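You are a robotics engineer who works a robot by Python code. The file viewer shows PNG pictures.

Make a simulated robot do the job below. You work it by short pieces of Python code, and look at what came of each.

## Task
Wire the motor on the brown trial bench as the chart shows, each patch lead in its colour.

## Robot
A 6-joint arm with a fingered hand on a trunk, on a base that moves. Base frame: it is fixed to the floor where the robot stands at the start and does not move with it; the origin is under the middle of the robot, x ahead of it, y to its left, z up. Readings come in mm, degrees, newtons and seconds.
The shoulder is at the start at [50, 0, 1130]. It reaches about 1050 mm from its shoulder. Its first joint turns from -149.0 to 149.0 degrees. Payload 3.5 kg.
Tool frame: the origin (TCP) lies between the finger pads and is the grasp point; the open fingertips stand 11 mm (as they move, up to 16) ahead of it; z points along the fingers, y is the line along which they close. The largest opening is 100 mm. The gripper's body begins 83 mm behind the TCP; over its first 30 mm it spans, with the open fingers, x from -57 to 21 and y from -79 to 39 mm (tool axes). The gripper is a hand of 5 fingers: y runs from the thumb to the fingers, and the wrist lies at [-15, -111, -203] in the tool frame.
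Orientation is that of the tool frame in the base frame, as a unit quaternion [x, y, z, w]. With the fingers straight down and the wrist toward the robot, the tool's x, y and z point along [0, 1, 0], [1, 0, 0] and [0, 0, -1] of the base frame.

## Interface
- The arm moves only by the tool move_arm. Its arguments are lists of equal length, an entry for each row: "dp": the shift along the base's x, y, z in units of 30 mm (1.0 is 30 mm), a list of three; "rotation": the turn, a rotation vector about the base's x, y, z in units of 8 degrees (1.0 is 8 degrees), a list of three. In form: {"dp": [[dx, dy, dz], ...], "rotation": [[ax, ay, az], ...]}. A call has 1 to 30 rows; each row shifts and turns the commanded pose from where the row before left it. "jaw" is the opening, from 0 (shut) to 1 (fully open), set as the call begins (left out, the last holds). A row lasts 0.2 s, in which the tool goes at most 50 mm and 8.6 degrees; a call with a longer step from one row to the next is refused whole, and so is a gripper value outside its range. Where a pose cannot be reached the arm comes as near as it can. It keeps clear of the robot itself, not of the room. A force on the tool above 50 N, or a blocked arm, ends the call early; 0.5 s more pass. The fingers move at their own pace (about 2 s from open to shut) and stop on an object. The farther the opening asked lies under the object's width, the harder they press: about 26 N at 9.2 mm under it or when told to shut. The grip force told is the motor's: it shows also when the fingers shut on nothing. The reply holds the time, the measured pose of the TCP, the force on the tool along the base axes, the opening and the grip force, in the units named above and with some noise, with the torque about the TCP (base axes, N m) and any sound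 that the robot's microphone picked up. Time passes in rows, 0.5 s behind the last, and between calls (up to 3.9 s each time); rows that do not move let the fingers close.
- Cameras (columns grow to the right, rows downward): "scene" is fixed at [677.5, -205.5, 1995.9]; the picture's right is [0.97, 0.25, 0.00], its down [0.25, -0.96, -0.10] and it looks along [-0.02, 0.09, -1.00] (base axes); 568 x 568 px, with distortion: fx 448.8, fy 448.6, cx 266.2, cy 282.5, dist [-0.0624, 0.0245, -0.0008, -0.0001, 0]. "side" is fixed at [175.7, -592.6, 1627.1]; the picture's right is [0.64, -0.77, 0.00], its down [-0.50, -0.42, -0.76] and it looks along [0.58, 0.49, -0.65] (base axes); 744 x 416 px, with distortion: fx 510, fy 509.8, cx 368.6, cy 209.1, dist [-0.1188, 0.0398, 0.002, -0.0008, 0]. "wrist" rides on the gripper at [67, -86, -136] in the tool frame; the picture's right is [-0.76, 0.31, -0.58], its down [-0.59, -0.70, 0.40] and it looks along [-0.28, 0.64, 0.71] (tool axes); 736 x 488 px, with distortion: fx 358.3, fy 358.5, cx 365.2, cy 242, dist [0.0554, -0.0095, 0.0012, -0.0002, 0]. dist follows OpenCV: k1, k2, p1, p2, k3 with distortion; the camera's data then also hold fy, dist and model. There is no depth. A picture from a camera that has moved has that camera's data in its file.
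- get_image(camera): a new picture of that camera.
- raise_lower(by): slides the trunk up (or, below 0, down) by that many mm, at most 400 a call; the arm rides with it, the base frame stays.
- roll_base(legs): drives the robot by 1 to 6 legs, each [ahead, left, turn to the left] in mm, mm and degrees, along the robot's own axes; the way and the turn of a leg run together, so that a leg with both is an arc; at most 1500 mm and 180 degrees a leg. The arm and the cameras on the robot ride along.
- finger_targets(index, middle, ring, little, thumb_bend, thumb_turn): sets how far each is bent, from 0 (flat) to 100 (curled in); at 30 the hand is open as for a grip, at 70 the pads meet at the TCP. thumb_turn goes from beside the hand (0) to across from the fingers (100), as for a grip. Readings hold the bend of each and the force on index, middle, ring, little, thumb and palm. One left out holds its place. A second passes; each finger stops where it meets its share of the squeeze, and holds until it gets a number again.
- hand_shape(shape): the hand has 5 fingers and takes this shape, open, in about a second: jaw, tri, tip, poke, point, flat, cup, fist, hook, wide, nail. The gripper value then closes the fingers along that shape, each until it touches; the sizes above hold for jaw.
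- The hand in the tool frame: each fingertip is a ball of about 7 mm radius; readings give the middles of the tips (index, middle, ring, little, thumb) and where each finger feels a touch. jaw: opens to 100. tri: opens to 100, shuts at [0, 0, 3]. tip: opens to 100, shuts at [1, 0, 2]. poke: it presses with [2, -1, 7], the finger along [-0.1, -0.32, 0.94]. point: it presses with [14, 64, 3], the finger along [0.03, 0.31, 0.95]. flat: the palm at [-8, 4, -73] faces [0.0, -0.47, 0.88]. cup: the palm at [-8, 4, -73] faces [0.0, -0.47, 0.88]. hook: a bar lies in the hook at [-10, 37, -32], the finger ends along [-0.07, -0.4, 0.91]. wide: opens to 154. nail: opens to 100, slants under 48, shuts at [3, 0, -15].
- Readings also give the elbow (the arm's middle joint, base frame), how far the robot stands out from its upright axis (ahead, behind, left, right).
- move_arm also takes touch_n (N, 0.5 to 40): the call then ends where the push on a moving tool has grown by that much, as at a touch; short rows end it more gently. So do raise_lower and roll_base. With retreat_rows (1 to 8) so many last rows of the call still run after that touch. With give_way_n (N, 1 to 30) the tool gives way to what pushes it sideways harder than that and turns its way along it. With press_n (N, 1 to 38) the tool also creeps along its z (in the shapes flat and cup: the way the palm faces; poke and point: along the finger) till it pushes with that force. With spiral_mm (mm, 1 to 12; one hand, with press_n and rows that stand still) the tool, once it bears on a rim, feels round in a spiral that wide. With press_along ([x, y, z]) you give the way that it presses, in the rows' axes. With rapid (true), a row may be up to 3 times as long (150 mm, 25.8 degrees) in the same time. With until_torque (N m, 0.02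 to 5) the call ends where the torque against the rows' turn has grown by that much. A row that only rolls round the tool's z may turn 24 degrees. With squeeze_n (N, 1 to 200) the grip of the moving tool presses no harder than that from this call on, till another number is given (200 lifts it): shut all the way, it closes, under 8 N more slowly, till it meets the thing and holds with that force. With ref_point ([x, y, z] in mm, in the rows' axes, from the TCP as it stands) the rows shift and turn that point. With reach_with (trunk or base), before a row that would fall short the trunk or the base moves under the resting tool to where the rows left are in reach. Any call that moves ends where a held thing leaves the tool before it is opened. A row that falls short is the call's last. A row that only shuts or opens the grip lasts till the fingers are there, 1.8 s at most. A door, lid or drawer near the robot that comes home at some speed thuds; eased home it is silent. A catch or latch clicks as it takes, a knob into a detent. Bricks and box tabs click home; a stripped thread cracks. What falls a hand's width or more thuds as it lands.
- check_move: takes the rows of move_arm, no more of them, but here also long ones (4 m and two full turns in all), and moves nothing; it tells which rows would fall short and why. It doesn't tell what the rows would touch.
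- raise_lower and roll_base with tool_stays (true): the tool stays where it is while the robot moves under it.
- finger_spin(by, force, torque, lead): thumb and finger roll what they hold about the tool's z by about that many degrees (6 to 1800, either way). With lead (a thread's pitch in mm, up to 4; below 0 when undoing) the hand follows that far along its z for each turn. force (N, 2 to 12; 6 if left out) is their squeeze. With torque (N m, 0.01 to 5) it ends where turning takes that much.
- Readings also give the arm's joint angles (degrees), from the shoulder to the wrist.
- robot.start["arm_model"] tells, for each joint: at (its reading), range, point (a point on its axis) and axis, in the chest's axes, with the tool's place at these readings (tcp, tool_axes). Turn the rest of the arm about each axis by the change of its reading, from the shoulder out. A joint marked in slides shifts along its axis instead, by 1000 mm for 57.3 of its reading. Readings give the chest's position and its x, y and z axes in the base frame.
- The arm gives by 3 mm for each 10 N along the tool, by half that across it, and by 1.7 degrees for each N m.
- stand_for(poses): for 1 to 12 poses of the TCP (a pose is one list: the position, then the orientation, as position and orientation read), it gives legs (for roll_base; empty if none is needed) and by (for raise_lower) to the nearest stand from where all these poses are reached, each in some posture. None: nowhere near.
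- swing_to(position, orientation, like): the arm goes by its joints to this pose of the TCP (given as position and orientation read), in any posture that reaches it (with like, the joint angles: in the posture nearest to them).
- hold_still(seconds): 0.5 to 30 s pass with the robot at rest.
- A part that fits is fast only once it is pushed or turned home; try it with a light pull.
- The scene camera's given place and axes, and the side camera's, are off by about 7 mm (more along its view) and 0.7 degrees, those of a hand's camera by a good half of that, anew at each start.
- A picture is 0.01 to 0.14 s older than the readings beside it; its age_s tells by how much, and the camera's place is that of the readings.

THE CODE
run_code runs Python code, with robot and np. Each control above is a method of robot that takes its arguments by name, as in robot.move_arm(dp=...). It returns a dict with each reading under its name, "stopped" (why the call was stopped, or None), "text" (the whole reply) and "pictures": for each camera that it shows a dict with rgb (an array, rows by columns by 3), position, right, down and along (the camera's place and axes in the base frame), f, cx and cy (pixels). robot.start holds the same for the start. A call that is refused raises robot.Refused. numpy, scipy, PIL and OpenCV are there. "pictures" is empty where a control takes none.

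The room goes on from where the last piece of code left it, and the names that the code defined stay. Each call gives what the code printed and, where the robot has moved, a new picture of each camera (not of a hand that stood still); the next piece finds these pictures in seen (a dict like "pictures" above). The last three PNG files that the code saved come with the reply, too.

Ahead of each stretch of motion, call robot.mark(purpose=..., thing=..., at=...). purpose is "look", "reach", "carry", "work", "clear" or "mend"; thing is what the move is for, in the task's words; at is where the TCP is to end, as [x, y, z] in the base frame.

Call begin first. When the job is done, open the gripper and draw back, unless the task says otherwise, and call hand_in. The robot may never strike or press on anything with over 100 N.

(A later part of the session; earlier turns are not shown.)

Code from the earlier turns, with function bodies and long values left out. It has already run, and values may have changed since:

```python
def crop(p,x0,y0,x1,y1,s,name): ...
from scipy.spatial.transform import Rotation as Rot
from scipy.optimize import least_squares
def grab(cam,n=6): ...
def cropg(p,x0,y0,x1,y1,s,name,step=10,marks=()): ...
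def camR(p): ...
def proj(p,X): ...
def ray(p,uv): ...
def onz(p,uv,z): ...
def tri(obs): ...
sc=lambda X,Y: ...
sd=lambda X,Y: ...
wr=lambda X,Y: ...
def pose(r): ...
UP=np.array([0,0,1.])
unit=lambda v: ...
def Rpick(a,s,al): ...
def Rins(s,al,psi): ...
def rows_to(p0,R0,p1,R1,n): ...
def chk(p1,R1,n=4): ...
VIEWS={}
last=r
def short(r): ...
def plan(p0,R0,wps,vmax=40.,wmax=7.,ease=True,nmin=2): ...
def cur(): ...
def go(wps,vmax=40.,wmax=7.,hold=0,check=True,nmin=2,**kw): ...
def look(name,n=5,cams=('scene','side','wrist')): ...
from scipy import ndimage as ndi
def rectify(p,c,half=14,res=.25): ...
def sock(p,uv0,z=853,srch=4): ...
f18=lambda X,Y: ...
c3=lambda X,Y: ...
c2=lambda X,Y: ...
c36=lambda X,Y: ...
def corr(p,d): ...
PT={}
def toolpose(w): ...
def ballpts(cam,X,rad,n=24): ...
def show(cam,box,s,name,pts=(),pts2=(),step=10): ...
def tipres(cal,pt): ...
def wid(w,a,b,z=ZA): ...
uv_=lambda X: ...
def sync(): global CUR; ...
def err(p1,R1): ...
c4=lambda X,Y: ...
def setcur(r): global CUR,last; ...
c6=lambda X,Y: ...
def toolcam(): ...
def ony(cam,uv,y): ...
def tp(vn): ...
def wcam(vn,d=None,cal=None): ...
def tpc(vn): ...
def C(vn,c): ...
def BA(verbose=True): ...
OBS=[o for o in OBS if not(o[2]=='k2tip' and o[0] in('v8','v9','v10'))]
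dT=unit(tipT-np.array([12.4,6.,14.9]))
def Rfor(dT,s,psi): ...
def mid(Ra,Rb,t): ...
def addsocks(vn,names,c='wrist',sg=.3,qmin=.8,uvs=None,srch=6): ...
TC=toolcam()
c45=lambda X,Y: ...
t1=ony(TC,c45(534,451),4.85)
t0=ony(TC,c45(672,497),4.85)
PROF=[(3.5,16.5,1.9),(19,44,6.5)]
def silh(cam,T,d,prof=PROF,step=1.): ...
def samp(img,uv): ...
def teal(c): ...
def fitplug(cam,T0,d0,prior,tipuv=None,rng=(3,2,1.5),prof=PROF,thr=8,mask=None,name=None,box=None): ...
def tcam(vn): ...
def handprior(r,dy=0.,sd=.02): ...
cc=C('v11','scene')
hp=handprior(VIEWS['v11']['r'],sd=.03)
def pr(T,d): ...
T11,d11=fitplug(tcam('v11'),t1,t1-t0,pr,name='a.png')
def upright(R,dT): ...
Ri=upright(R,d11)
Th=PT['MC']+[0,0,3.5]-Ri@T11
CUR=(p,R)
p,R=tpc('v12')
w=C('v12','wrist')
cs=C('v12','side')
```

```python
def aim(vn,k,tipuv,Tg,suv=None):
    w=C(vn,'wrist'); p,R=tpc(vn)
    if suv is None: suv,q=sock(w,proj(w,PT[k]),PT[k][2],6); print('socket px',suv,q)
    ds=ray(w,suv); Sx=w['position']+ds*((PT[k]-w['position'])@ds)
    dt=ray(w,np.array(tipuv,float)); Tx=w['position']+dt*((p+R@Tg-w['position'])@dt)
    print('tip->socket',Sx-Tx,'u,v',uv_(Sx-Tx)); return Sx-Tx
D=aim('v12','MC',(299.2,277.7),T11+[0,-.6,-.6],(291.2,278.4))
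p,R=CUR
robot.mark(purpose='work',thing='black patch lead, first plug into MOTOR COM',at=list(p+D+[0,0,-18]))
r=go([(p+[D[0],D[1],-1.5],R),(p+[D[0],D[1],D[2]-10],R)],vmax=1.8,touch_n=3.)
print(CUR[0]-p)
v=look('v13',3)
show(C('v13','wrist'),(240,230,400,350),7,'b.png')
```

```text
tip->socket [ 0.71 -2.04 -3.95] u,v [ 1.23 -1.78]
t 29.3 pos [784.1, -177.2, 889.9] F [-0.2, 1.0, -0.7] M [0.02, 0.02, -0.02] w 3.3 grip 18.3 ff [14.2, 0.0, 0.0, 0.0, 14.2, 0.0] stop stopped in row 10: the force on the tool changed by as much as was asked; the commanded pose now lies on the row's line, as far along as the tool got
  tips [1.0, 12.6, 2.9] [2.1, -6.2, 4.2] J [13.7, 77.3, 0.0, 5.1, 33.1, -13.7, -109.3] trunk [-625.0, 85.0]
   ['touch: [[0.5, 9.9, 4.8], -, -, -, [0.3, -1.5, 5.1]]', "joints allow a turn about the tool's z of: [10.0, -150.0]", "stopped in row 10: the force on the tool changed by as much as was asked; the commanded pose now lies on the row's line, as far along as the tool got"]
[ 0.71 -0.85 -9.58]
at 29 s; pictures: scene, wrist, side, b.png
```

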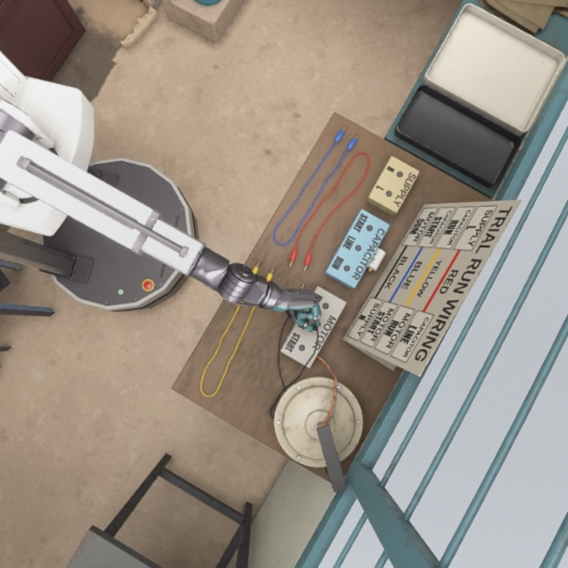

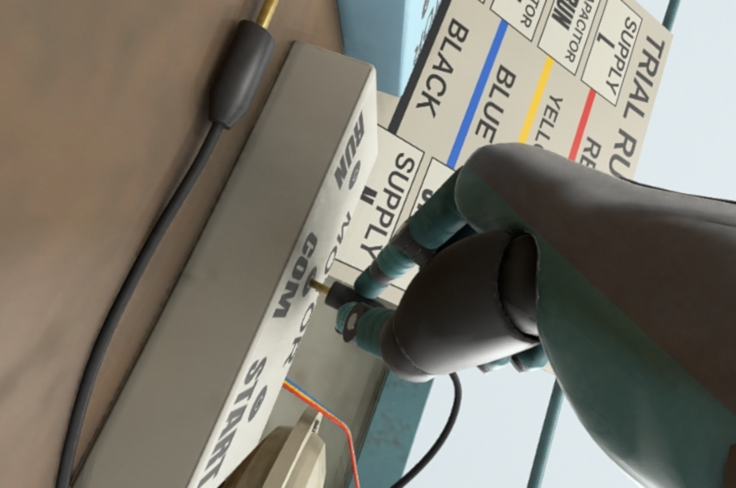

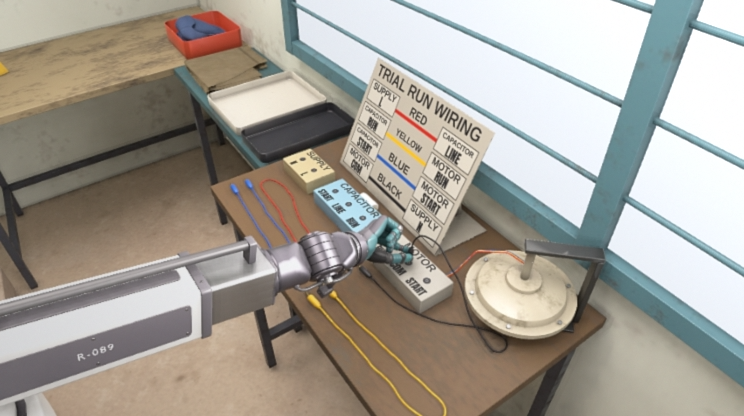

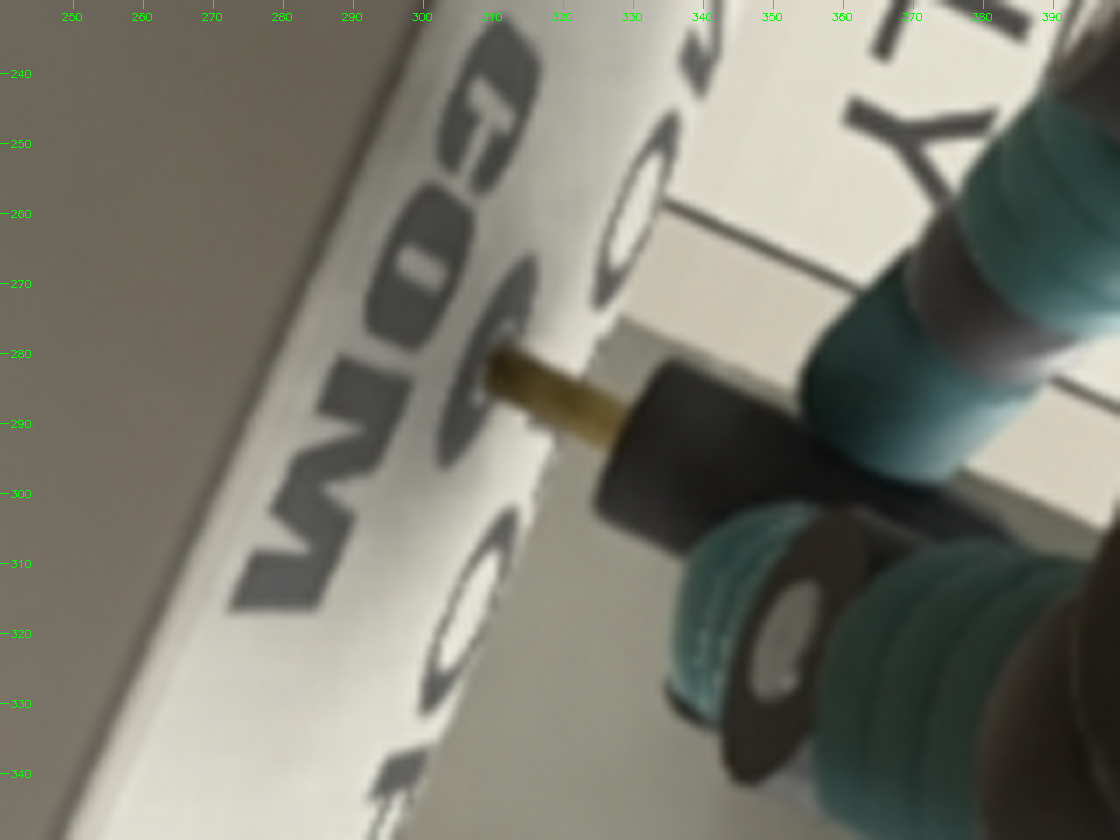

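```python
p,R=CUR
r=go([(p+[0,0,-15],R)],vmax=2.5,touch_n=16.)
print(CUR[0]-p)
v=look('v14',3)
show(C('v14','wrist'),(240,230,400,350),7,'b.png')
```

```text
t 31.3 pos [780.9, -174.3, 877.6] F [-12.0, 7.1, 8.4] M [0.02, 0.0, 0.03] w 0.2 grip 5.1 ff [10.1, 0.0, 0.0, 0.0, 11.4, 0.0] stop None
  tips [2.2, 9.7, 1.7] [-1.6, -2.3, 1.6] J [13.5, 75.9, 0.0, 5.1, 36.3, -12.5, -112.6] trunk [-625.0, 85.0]
   ['touch: [[-0.5, 5.7, 4.8], -, -, -, [-2.1, 2.4, 5.7]]', "joints allow a turn about the tool's z of: [0.0, -150.0]"]
[ -3.25   2.4  -11.9 ]
at 31 s; pictures: scene, wrist, side, b.png
```

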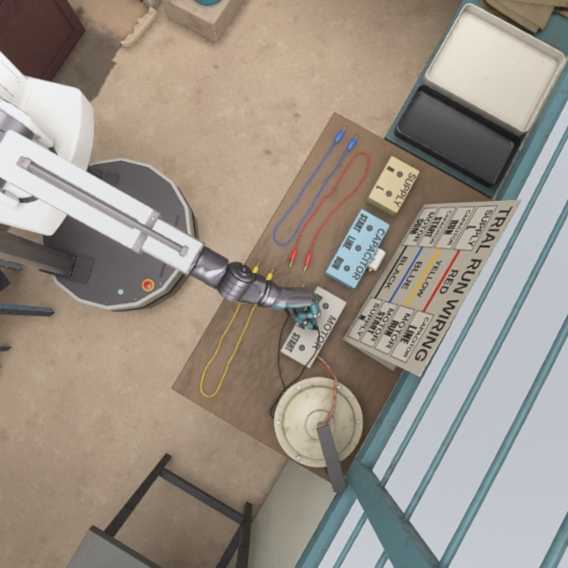

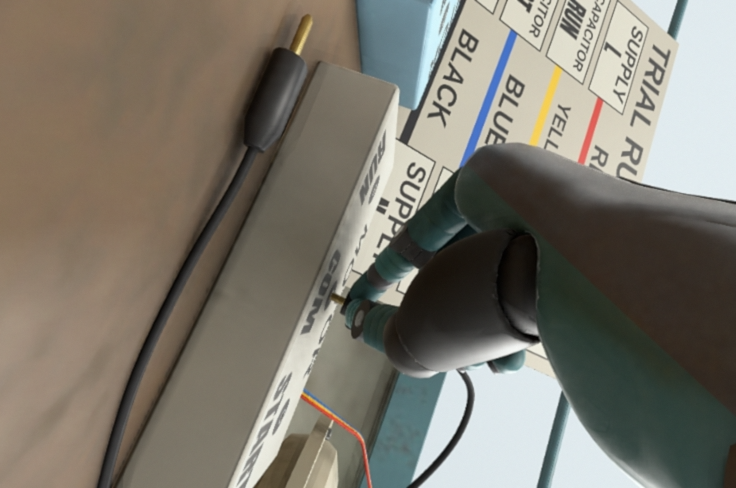

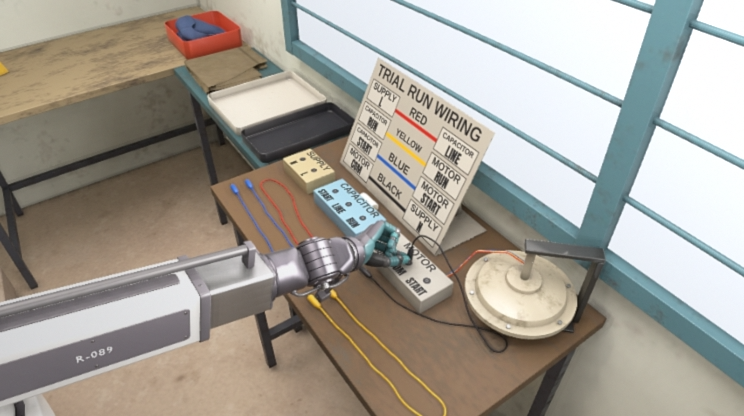

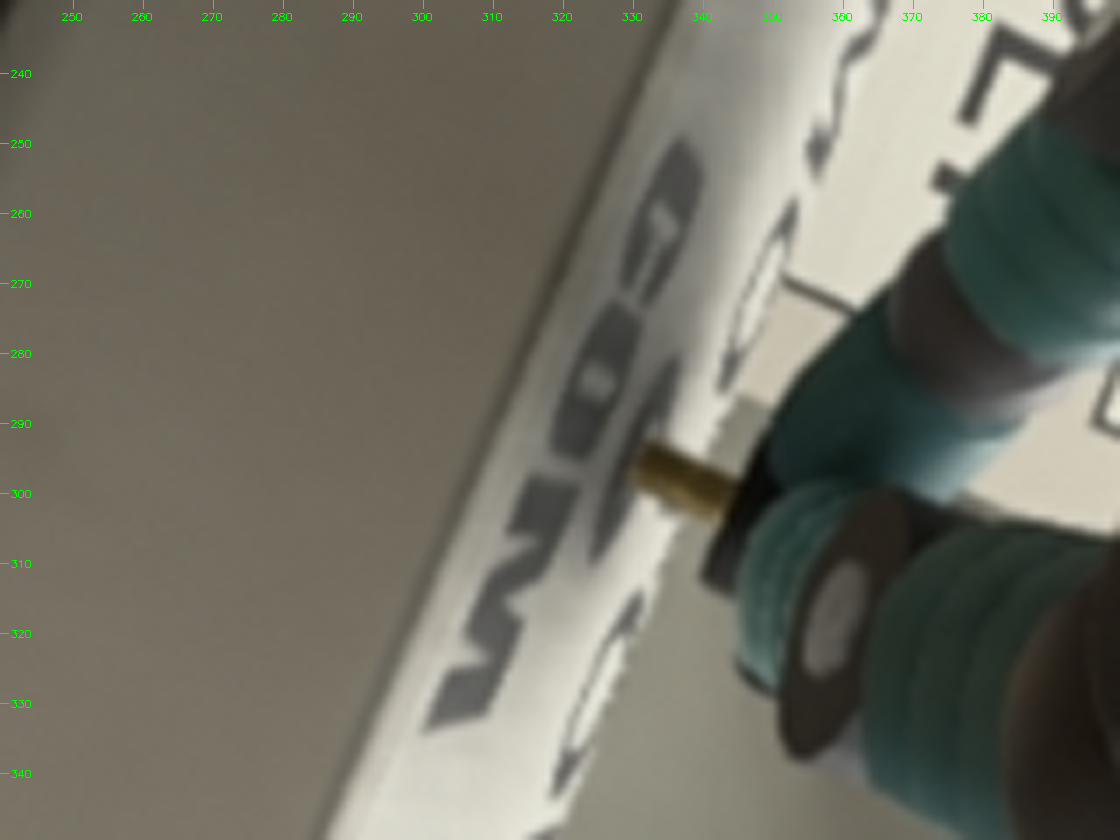

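```python
for vn in('v12','v13'):
    p,R=tpc(vn); t=VIEWS[vn]['r']['touch']; m=(np.array(t[0])+np.array(t[4]))/2
    zh=unit([R[0,2],R[1,2],0]); print(vn,'axis beyond contacts',(PT['MC']-(p+R@m))@zh,'y',(PT['MC']-(p+R@m))@R[:,1])
p,R=CUR; zh=unit([R[0,2],R[1,2],0])
robot.mark(purpose='mend',thing='black patch lead, first plug in MOTOR COM',at=[786,-178,888])
r=robot.move_arm(dp=[list((-zh*2.5+UP*1.2)/30)]*2+[[0,0,0]]+[[0,0,3.3/30]]*3+[[0,0,0]]*2,rotation=[[0,0,0]]*8,jaw=0.27); setcur(r); short(r)
v=look('v15',3)
show(C('v15','wrist'),(240,230,400,350),7,'b.png')
cropg(v['scene'],290,305,335,345,22,'a.png',5)
```

```text
v12 axis beyond contacts 3.1731759021620993 y 2.4087008453037733
v13 axis beyond contacts 1.2635151380885785 y 1.507986981739845
t 33.0 pos [780.6, -174.4, 887.5] F [-0.9, -0.3, 0.2] M [-0.01, -0.02, 0.02] w 26.0 grip 0.1 ff [0.1, 0.0, 0.0, 0.1, 0.0, 0.0] stop None
  tips [0.0, 21.2, 4.1] [-0.1, -22.1, 3.0] J [13.4, 77.0, 0.0, 4.9, 33.0, -13.2, -109.1] trunk [-625.0, 85.0]
   ['mean force: [-0.33, 0.13, 0.2]', "joints allow a turn about the tool's z of: [10.0, -150.0]"]
at 33 s; pictures: scene, wrist, side, b.png, a.png
```

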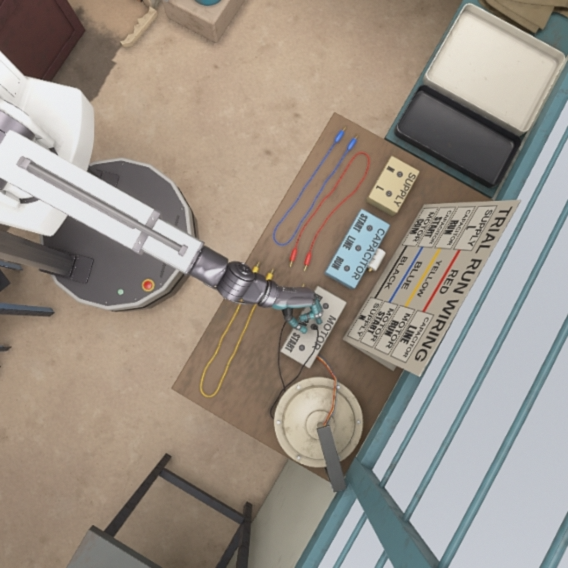

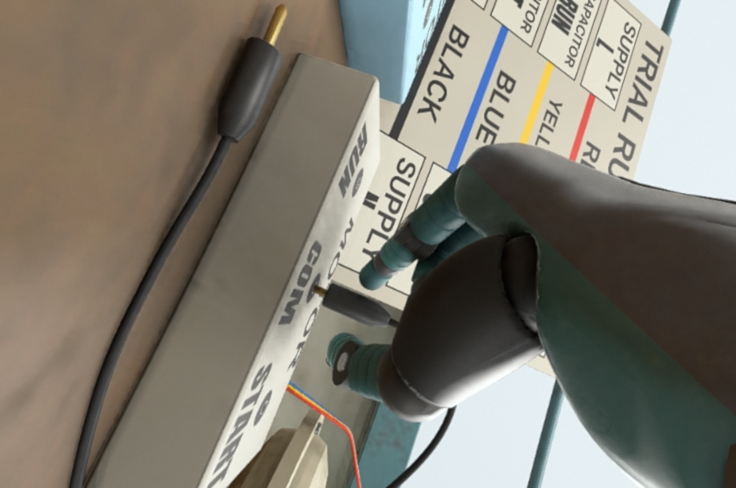

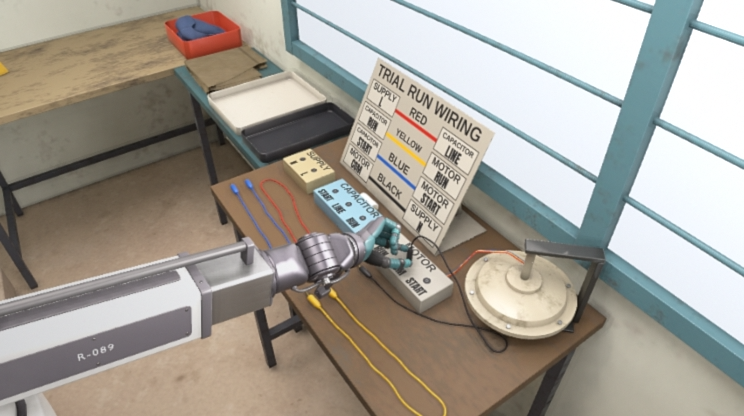

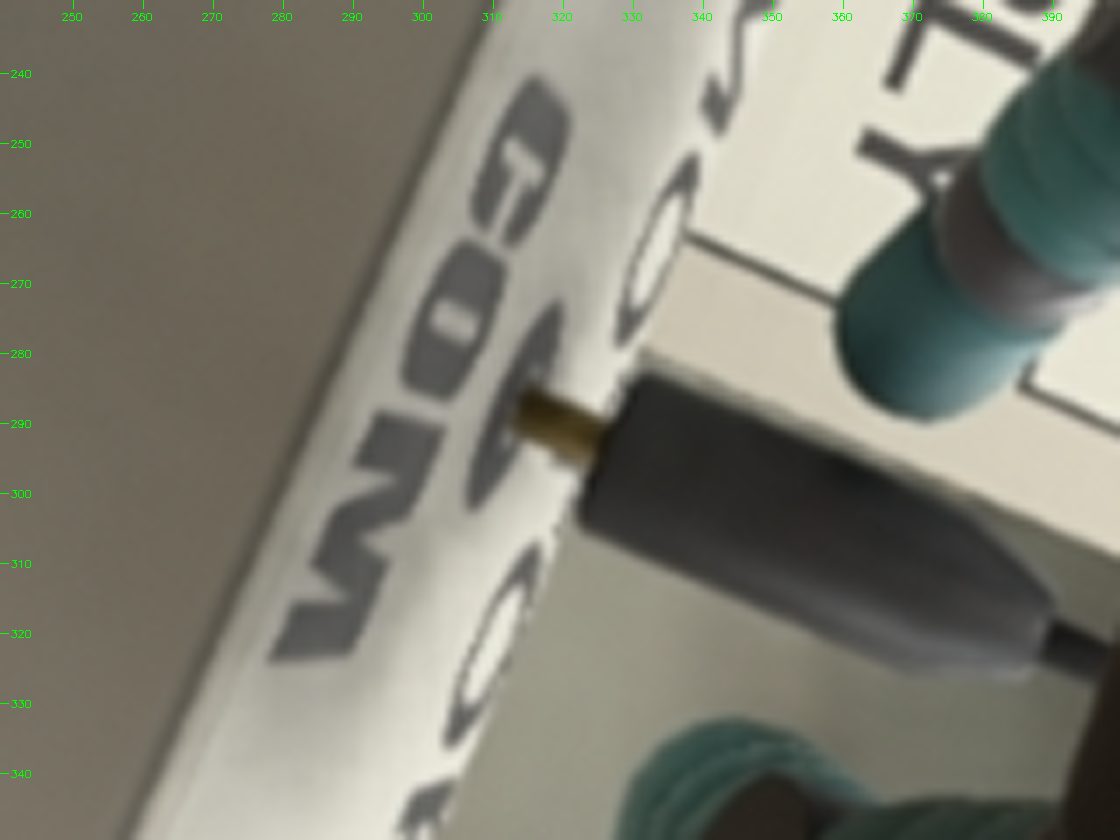

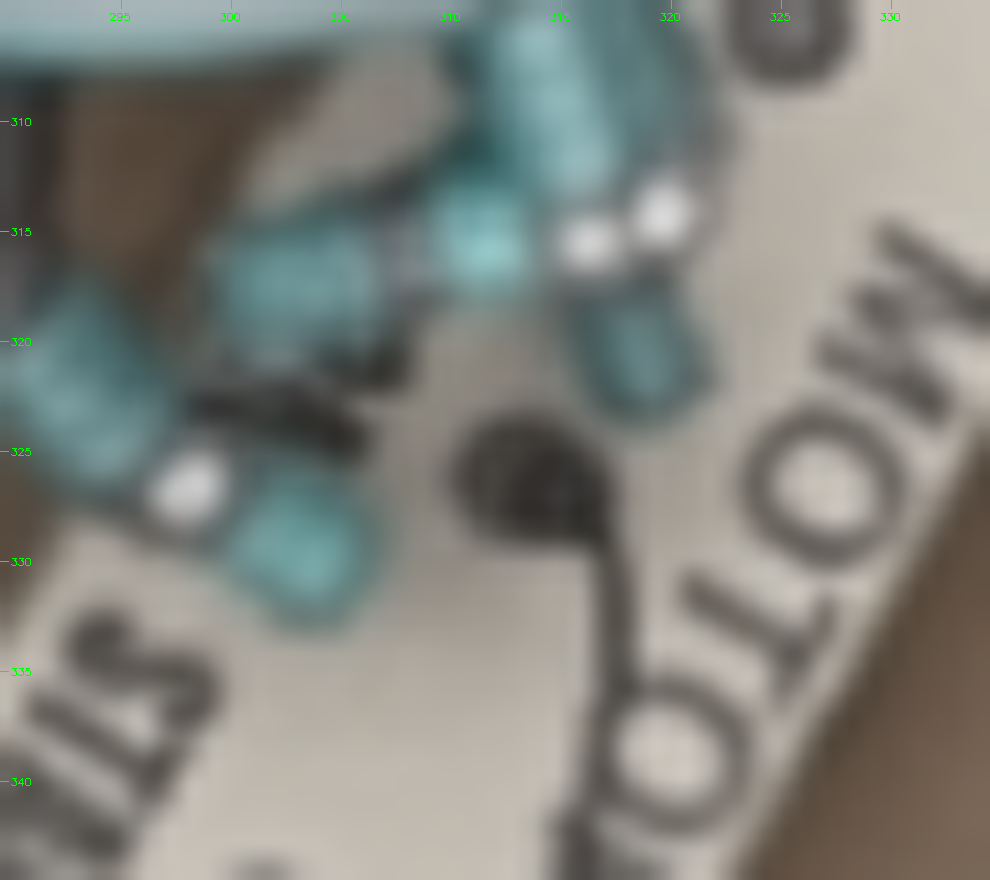

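```python
p,R=CUR; zh=unit([R[0,2],R[1,2],0])
GP=np.array([0.7,1.0,1.3])
d=PT['MC']-(p+R@GP); print('needed',d@zh,d@R[:,1])
tgt=p+np.array([d[0],d[1],0]); tgt[2]=886
r=go([(tgt,R)],vmax=5)
r=robot.move_arm(dp=[[0,0,0]],rotation=[[0,0,0]],jaw=0.); setcur(r); short(r)
v=look('v16',3)
show(C('v16','wrist'),(240,230,400,350),7,'b.png')
cropg(v['scene'],290,305,335,345,22,'a.png',5)
```

```text
needed 8.785146599359873 5.422884789049283
t 34.1 pos [790.3, -177.8, 885.1] F [0.0, 0.0, -0.7] M [-0.03, -0.01, -0.01] w 26.0 grip 0.1 ff [0.0, 0.0, 0.0, 0.0, 0.0, 0.0] stop None
  tips [0.0, 21.2, 4.1] [-0.1, -22.1, 3.0] J [13.5, 77.0, 0.0, 5.5, 33.2, -13.3, -109.4] trunk [-625.0, 85.0]
   ["joints allow a turn about the tool's z of: [10.0, -150.0]"]
t 36.2 pos [790.1, -177.8, 886.6] F [0.5, -1.8, 2.6] M [0.0, 0.0, -0.02] w 13.2 grip 14.3 ff [10.2, 0.1, 0.0, 0.0, 11.6, 0.1] stop None
  tips [2.7, 13.5, 3.1] [1.0, -7.7, 0.2] J [13.6, 77.0, 0.0, 5.5, 33.4, -13.3, -109.5] trunk [-625.0, 85.0]
   ['mean force: [0.11, -0.79, 0.1]', 'touch: [[3.8, 10.1, 2.2], -, -, -, [1.2, -3.3, 0.7]]', "joints allow a turn about the tool's z of: [10.0, -150.0]"]
at 36 s; pictures: scene, wrist, side, b.png, a.png
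```

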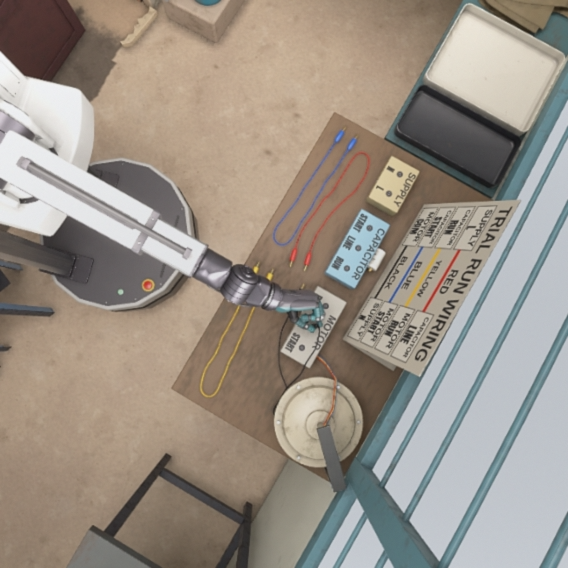

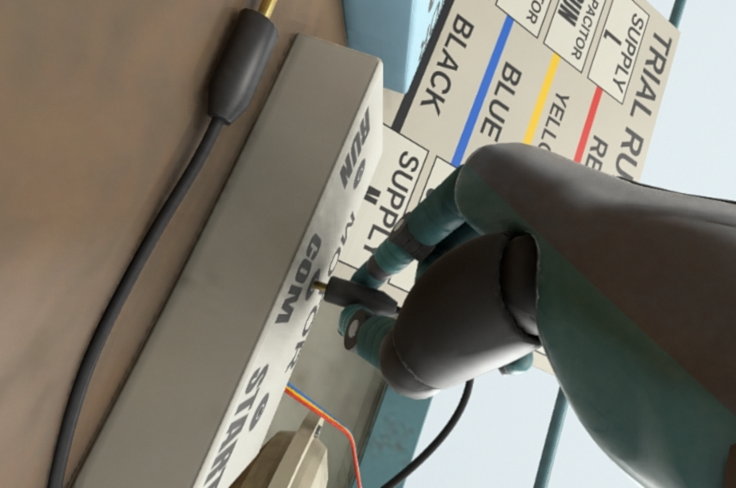

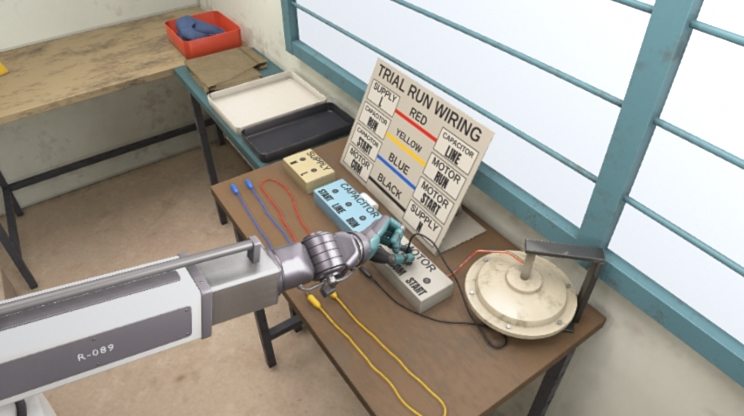

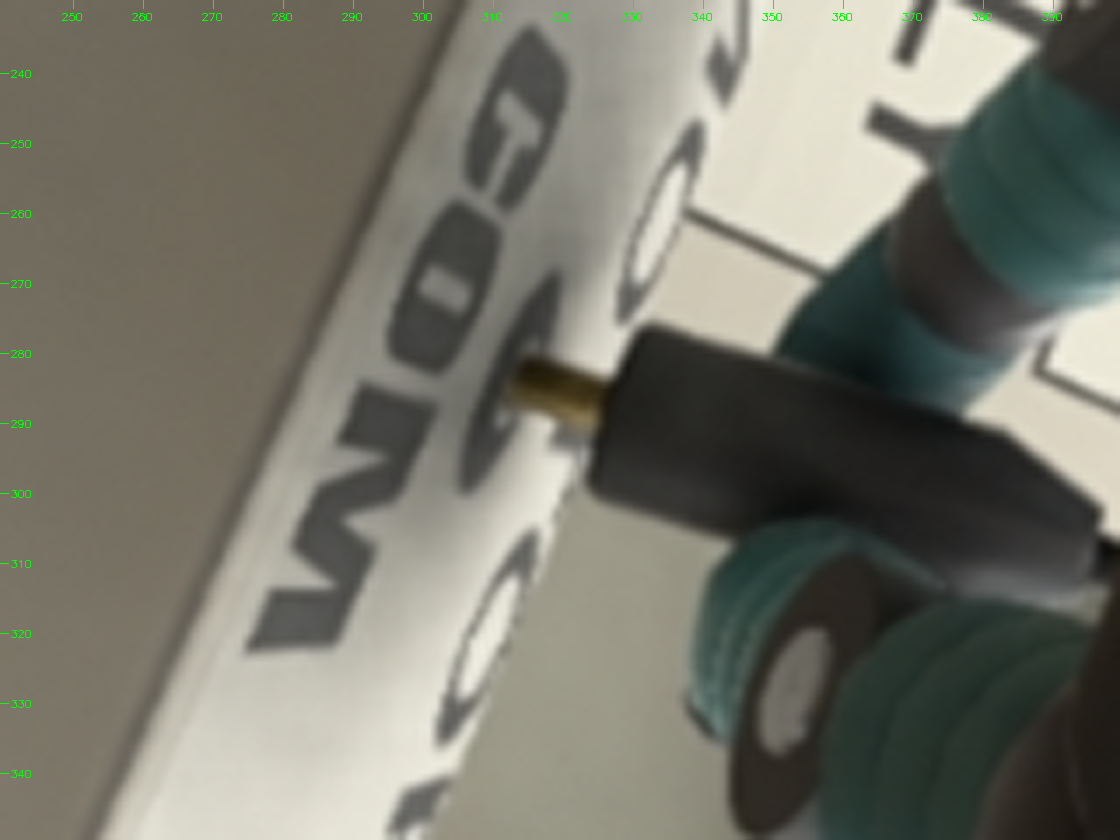

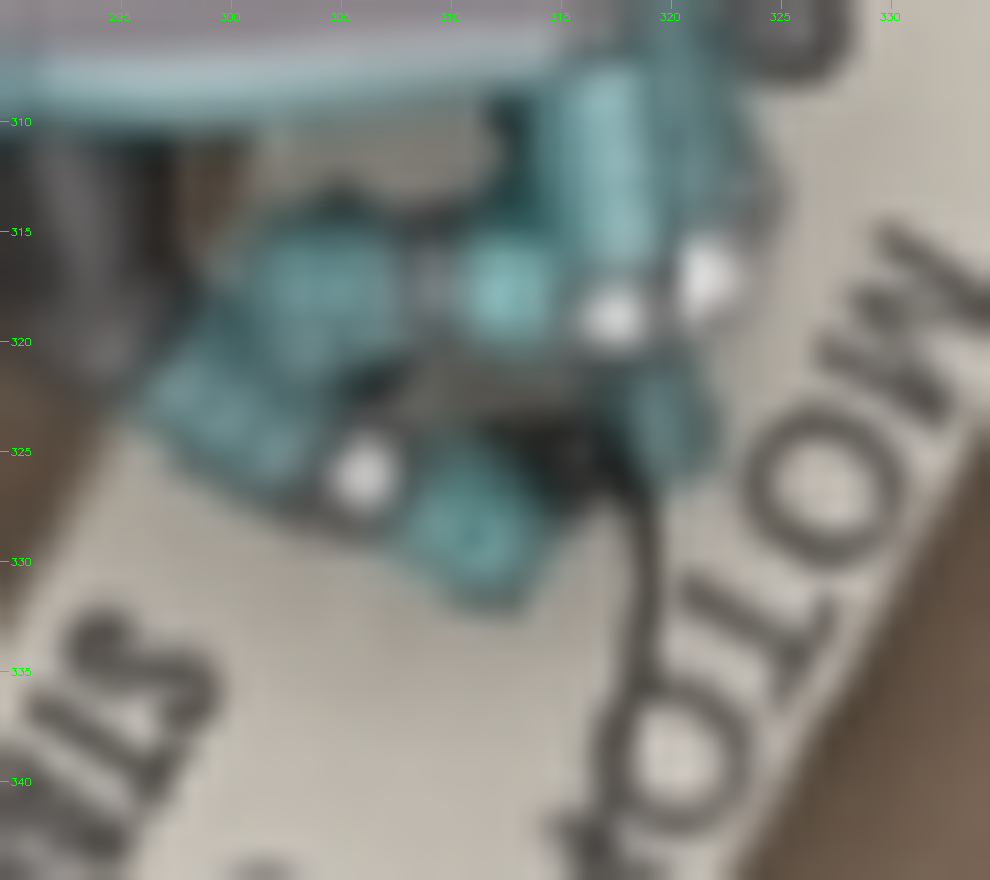

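```python
def cmid(r):
    t=r['touch']; return (np.array(t[0])+np.array(t[4]))/2
p,R=CUR; m=p+R@cmid(last); d=PT['MC']-m; print(d,uv_(d))
dd=np.array([d[0],d[1],0])
robot.mark(purpose='work',thing='black patch lead, first plug into MOTOR COM',at=list(p+dd+[0,0,-6]))
r=go([(p+dd+[0,0,-1],R),(p+dd+[0,0,-10],R)],vmax=1.7,touch_n=15.)
print(CUR[0]-p)
v=look('v17',3)
show(C('v17','wrist'),(240,230,400,350),7,'b.png')
```

```text
[ -1.89  -1.54 -24.01] [-1.42 -1.99]
t 38.0 pos [788.0, -178.4, 881.4] F [3.5, -1.3, 13.8] M [0.09, -0.1, -0.02] w 7.8 grip 26.2 ff [24.6, 0.0, 0.0, 0.0, 23.0, 0.1] stop None
  tips [0.4, 13.5, 3.3] [-1.0, -7.8, 2.0] J [13.6, 76.3, 0.0, 5.5, 35.4, -12.4, -111.7] trunk [-625.0, 85.0]
   ['touch: [[1.1, 10.0, 1.8], -, -, -, [-0.3, -2.7, 0.8]]', "joints allow a turn about the tool's z of: [0.0, -150.0]"]
[-1.82 -0.17 -5.93]
at 38 s; pictures: scene, wrist, side, b.png
```

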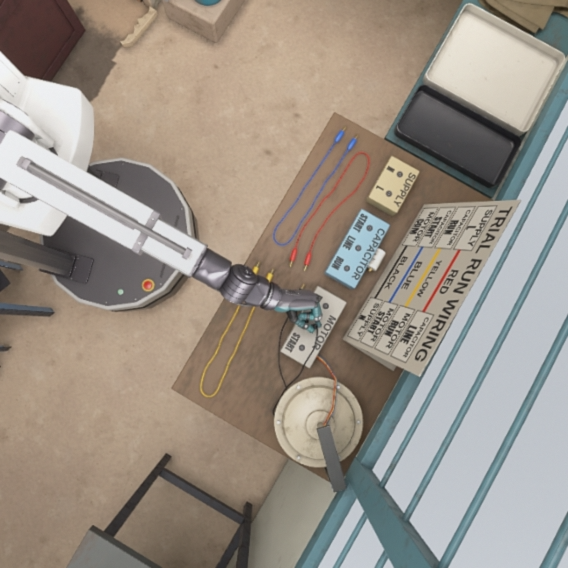

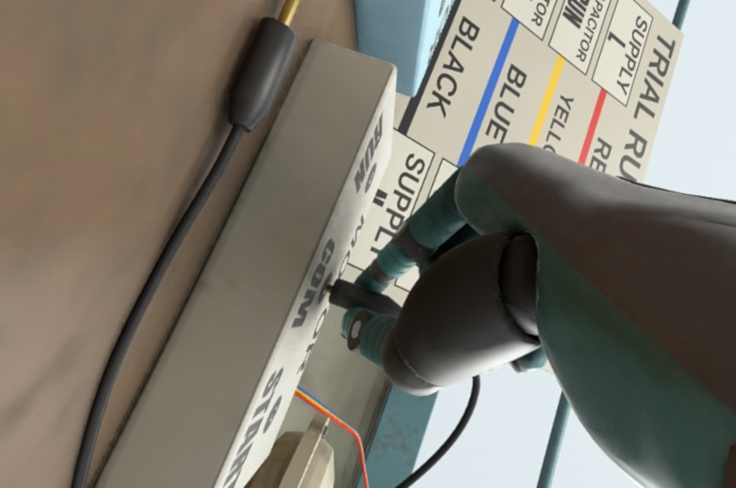

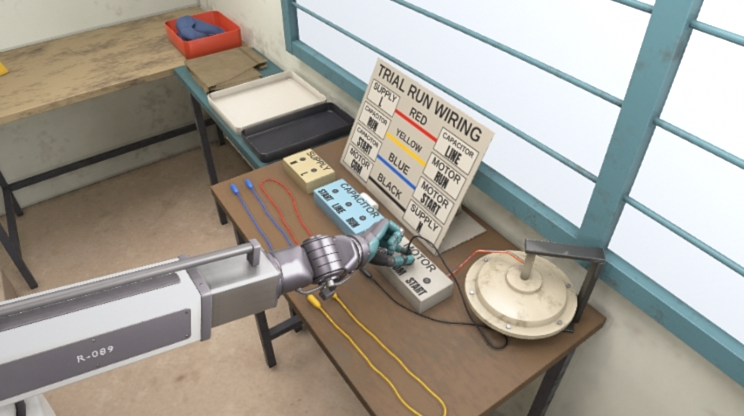

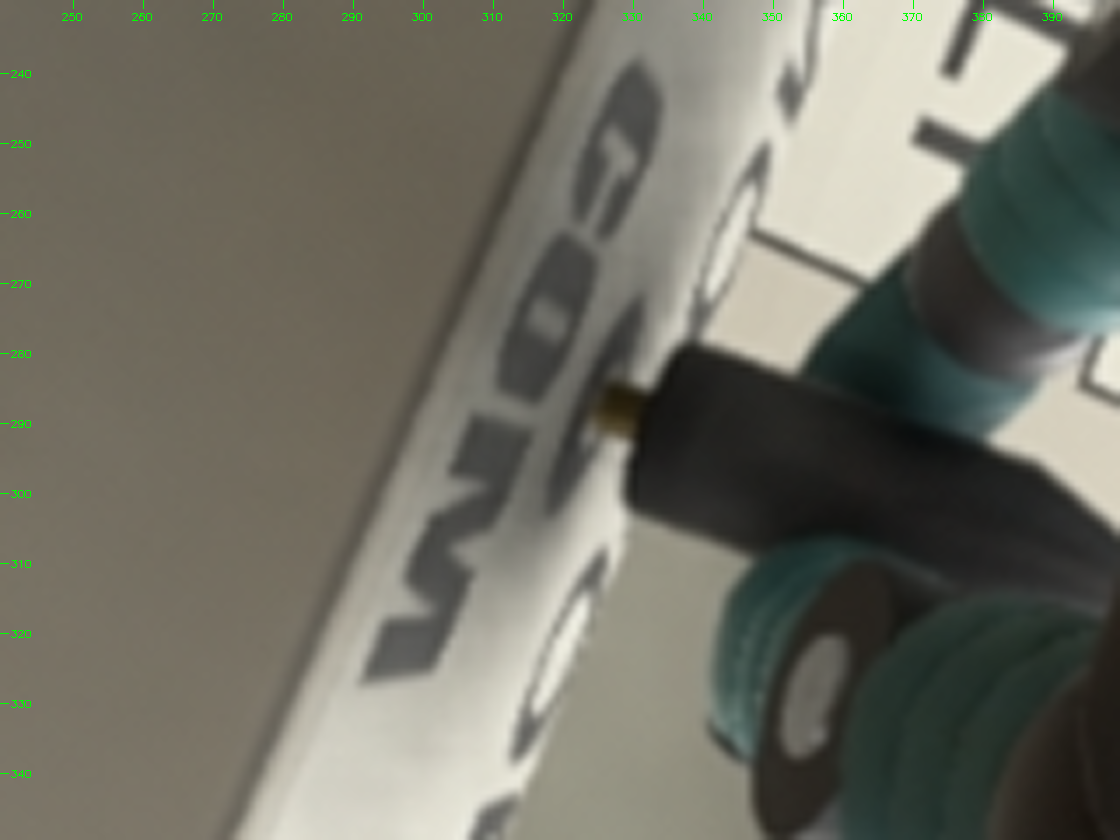

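```python
p,R=CUR
r=robot.move_arm(dp=[[.5/30,-.35/30,-1/30]]*2+[[0,0,-1/30]]*3+[[0,0,0]]*2,rotation=[[0,0,0]]*7,touch_n=12.); setcur(r); short(r)
print(CUR[0]-p)
v=look('v18',3)
show(C('v18','wrist'),(280,240,400,340),9,'b.png')
```

```text
t 39.8 pos [788.9, -180.2, 877.5] F [0.1, -0.6, 16.7] M [0.09, -0.1, 0.01] w 7.0 grip 25.9 ff [22.8, 0.0, 0.1, 0.1, 23.8, 0.1] stop None
  tips [0.4, 13.5, 3.3] [-1.0, -7.8, 2.0] J [13.6, 75.9, 0.0, 5.6, 36.6, -12.2, -112.9] trunk [-625.0, 85.0]
   ['mean force: [0.08, -0.39, 15.84]', 'touch: [[1.7, 9.8, 1.6], -, -, -, [-1.1, -2.9, 1.1]]', "joints allow a turn about the tool's z of: [0.0, -150.0]", 'heard: snap']
[ 0.49 -1.46 -2.78]
at 40 s; pictures: scene, wrist, side, b.png
```

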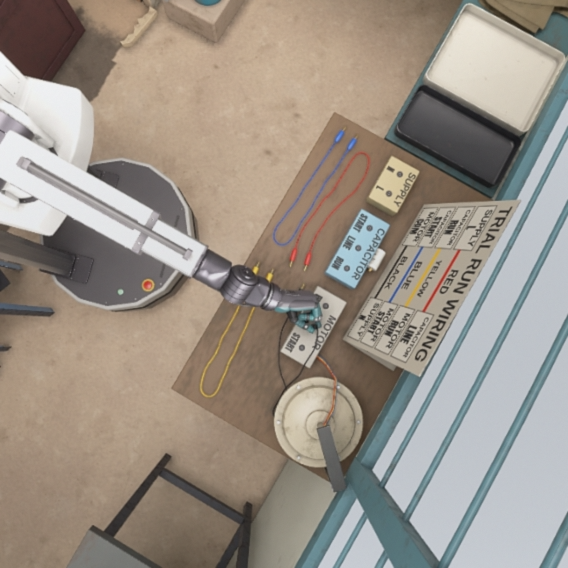

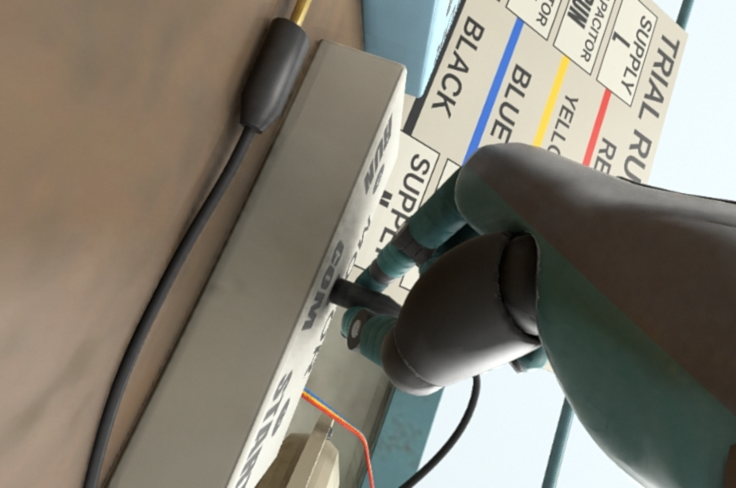

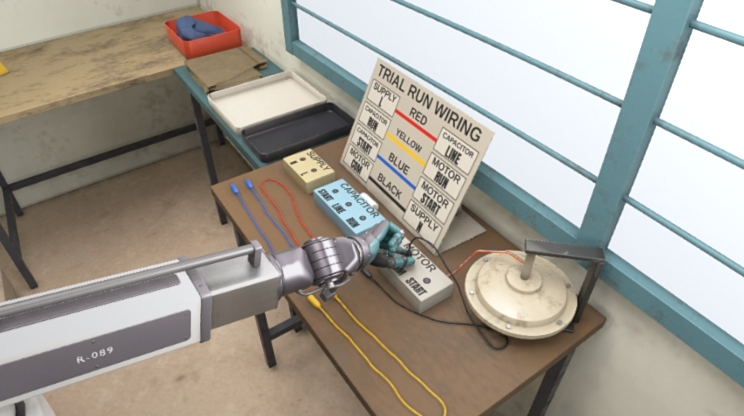

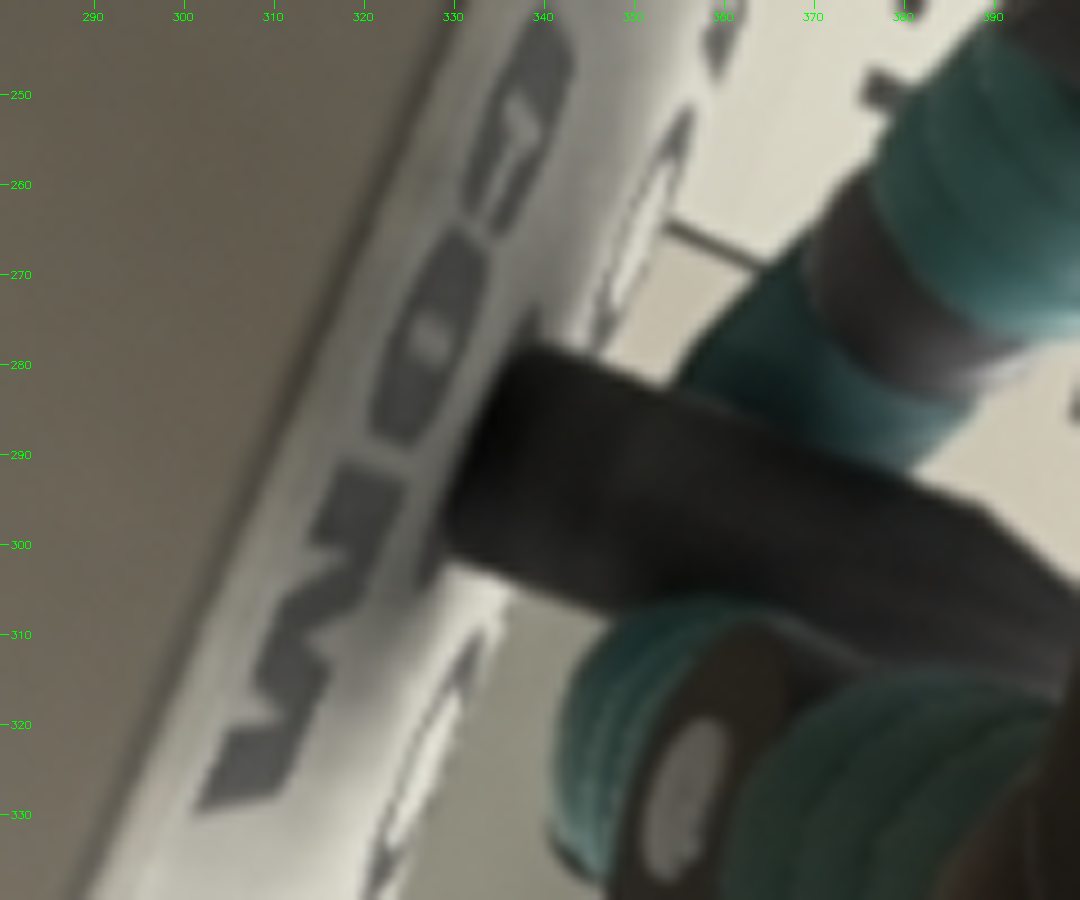

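```python
p,R=CUR
r=robot.move_arm(dp=[[0,0,1.75/30]]*3+[[0,0,0]]*3,rotation=[[0,0,0]]*6); setcur(r); short(r)
print(CUR[0]-p)
v=look('v19',3)
show(C('v19','wrist'),(280,240,400,340),9,'b.png')
```

```text
t 41.1 pos [788.9, -179.6, 877.5] F [0.0, -0.3, 6.9] M [0.01, -0.04, 0.02] w 7.9 grip 25.9 ff [24.1, 0.1, 0.1, 0.1, 25.3, 0.0] stop None
  tips [0.4, 13.5, 3.3] [-0.5, -6.9, 1.6] J [13.7, 76.2, 0.0, 5.6, 35.4, -12.7, -111.9] trunk [-625.0, 85.0]
   ['mean force: [0.18, -0.62, 7.08]', 'touch: [[0.8, 10.4, 1.7], -, -, -, [1.0, -2.5, 1.3]]', "joints allow a turn about the tool's z of: [0.0, -150.0]"]
[ 0.12  0.37 -0.38]
at 41 s; pictures: scene, wrist, side, b.png
```

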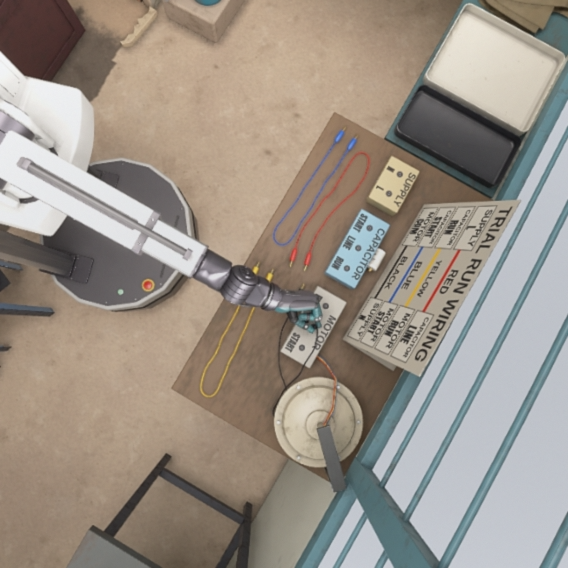

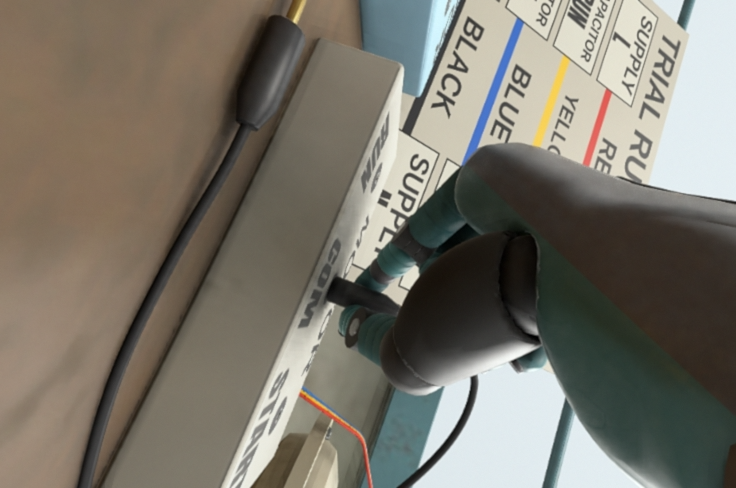

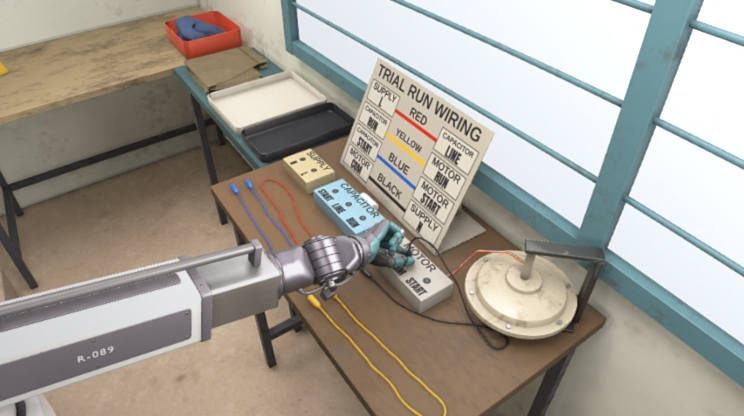

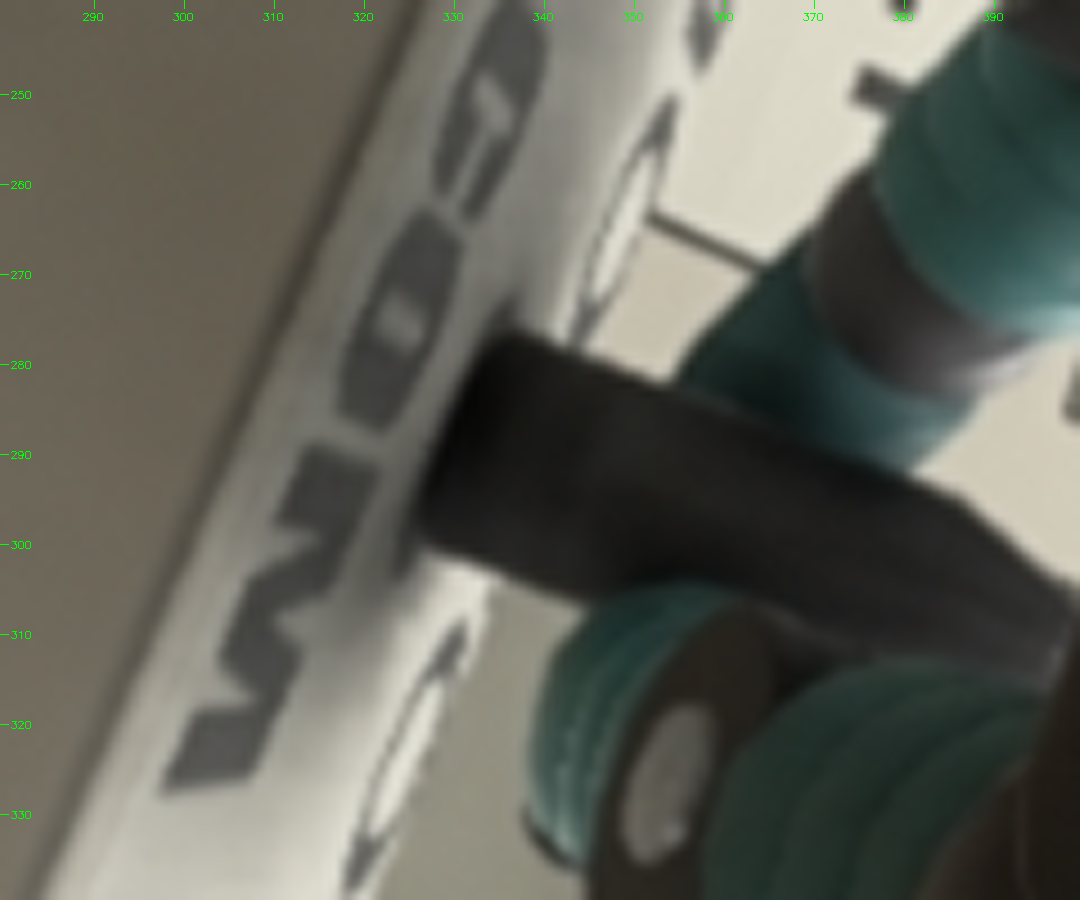

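```python
p,R=CUR
r=robot.move_arm(dp=[[0,0,1.9/30]]*3+[[0,0,0]]*2,rotation=[[0,0,0]]*5); setcur(r); short(r)
print(CUR[0]-p)
v=look('v20',3)
show(C('v20','wrist'),(280,240,400,340),9,'b.png')
```

```text
t 42.2 pos [789.5, -180.8, 880.1] F [-1.5, -0.6, -0.9] M [-0.05, 0.04, 0.02] w 7.9 grip 26.1 ff [23.0, 0.1, 0.0, 0.1, 25.4, 0.1] stop None
  tips [0.4, 13.5, 3.3] [2.7, -7.8, 1.6] J [13.7, 76.6, 0.0, 5.5, 33.9, -13.2, -110.5] trunk [-625.0, 85.0]
   ['mean force: [-1.02, -0.15, 0.33]', 'touch: [[2.0, 10.1, 1.1], -, -, -, [1.6, -3.2, 2.1]]', "joints allow a turn about the tool's z of: [0.0, -150.0]"]
[ 0.17 -1.45  3.25]
at 42 s; pictures: scene, wrist, side, b.png
```

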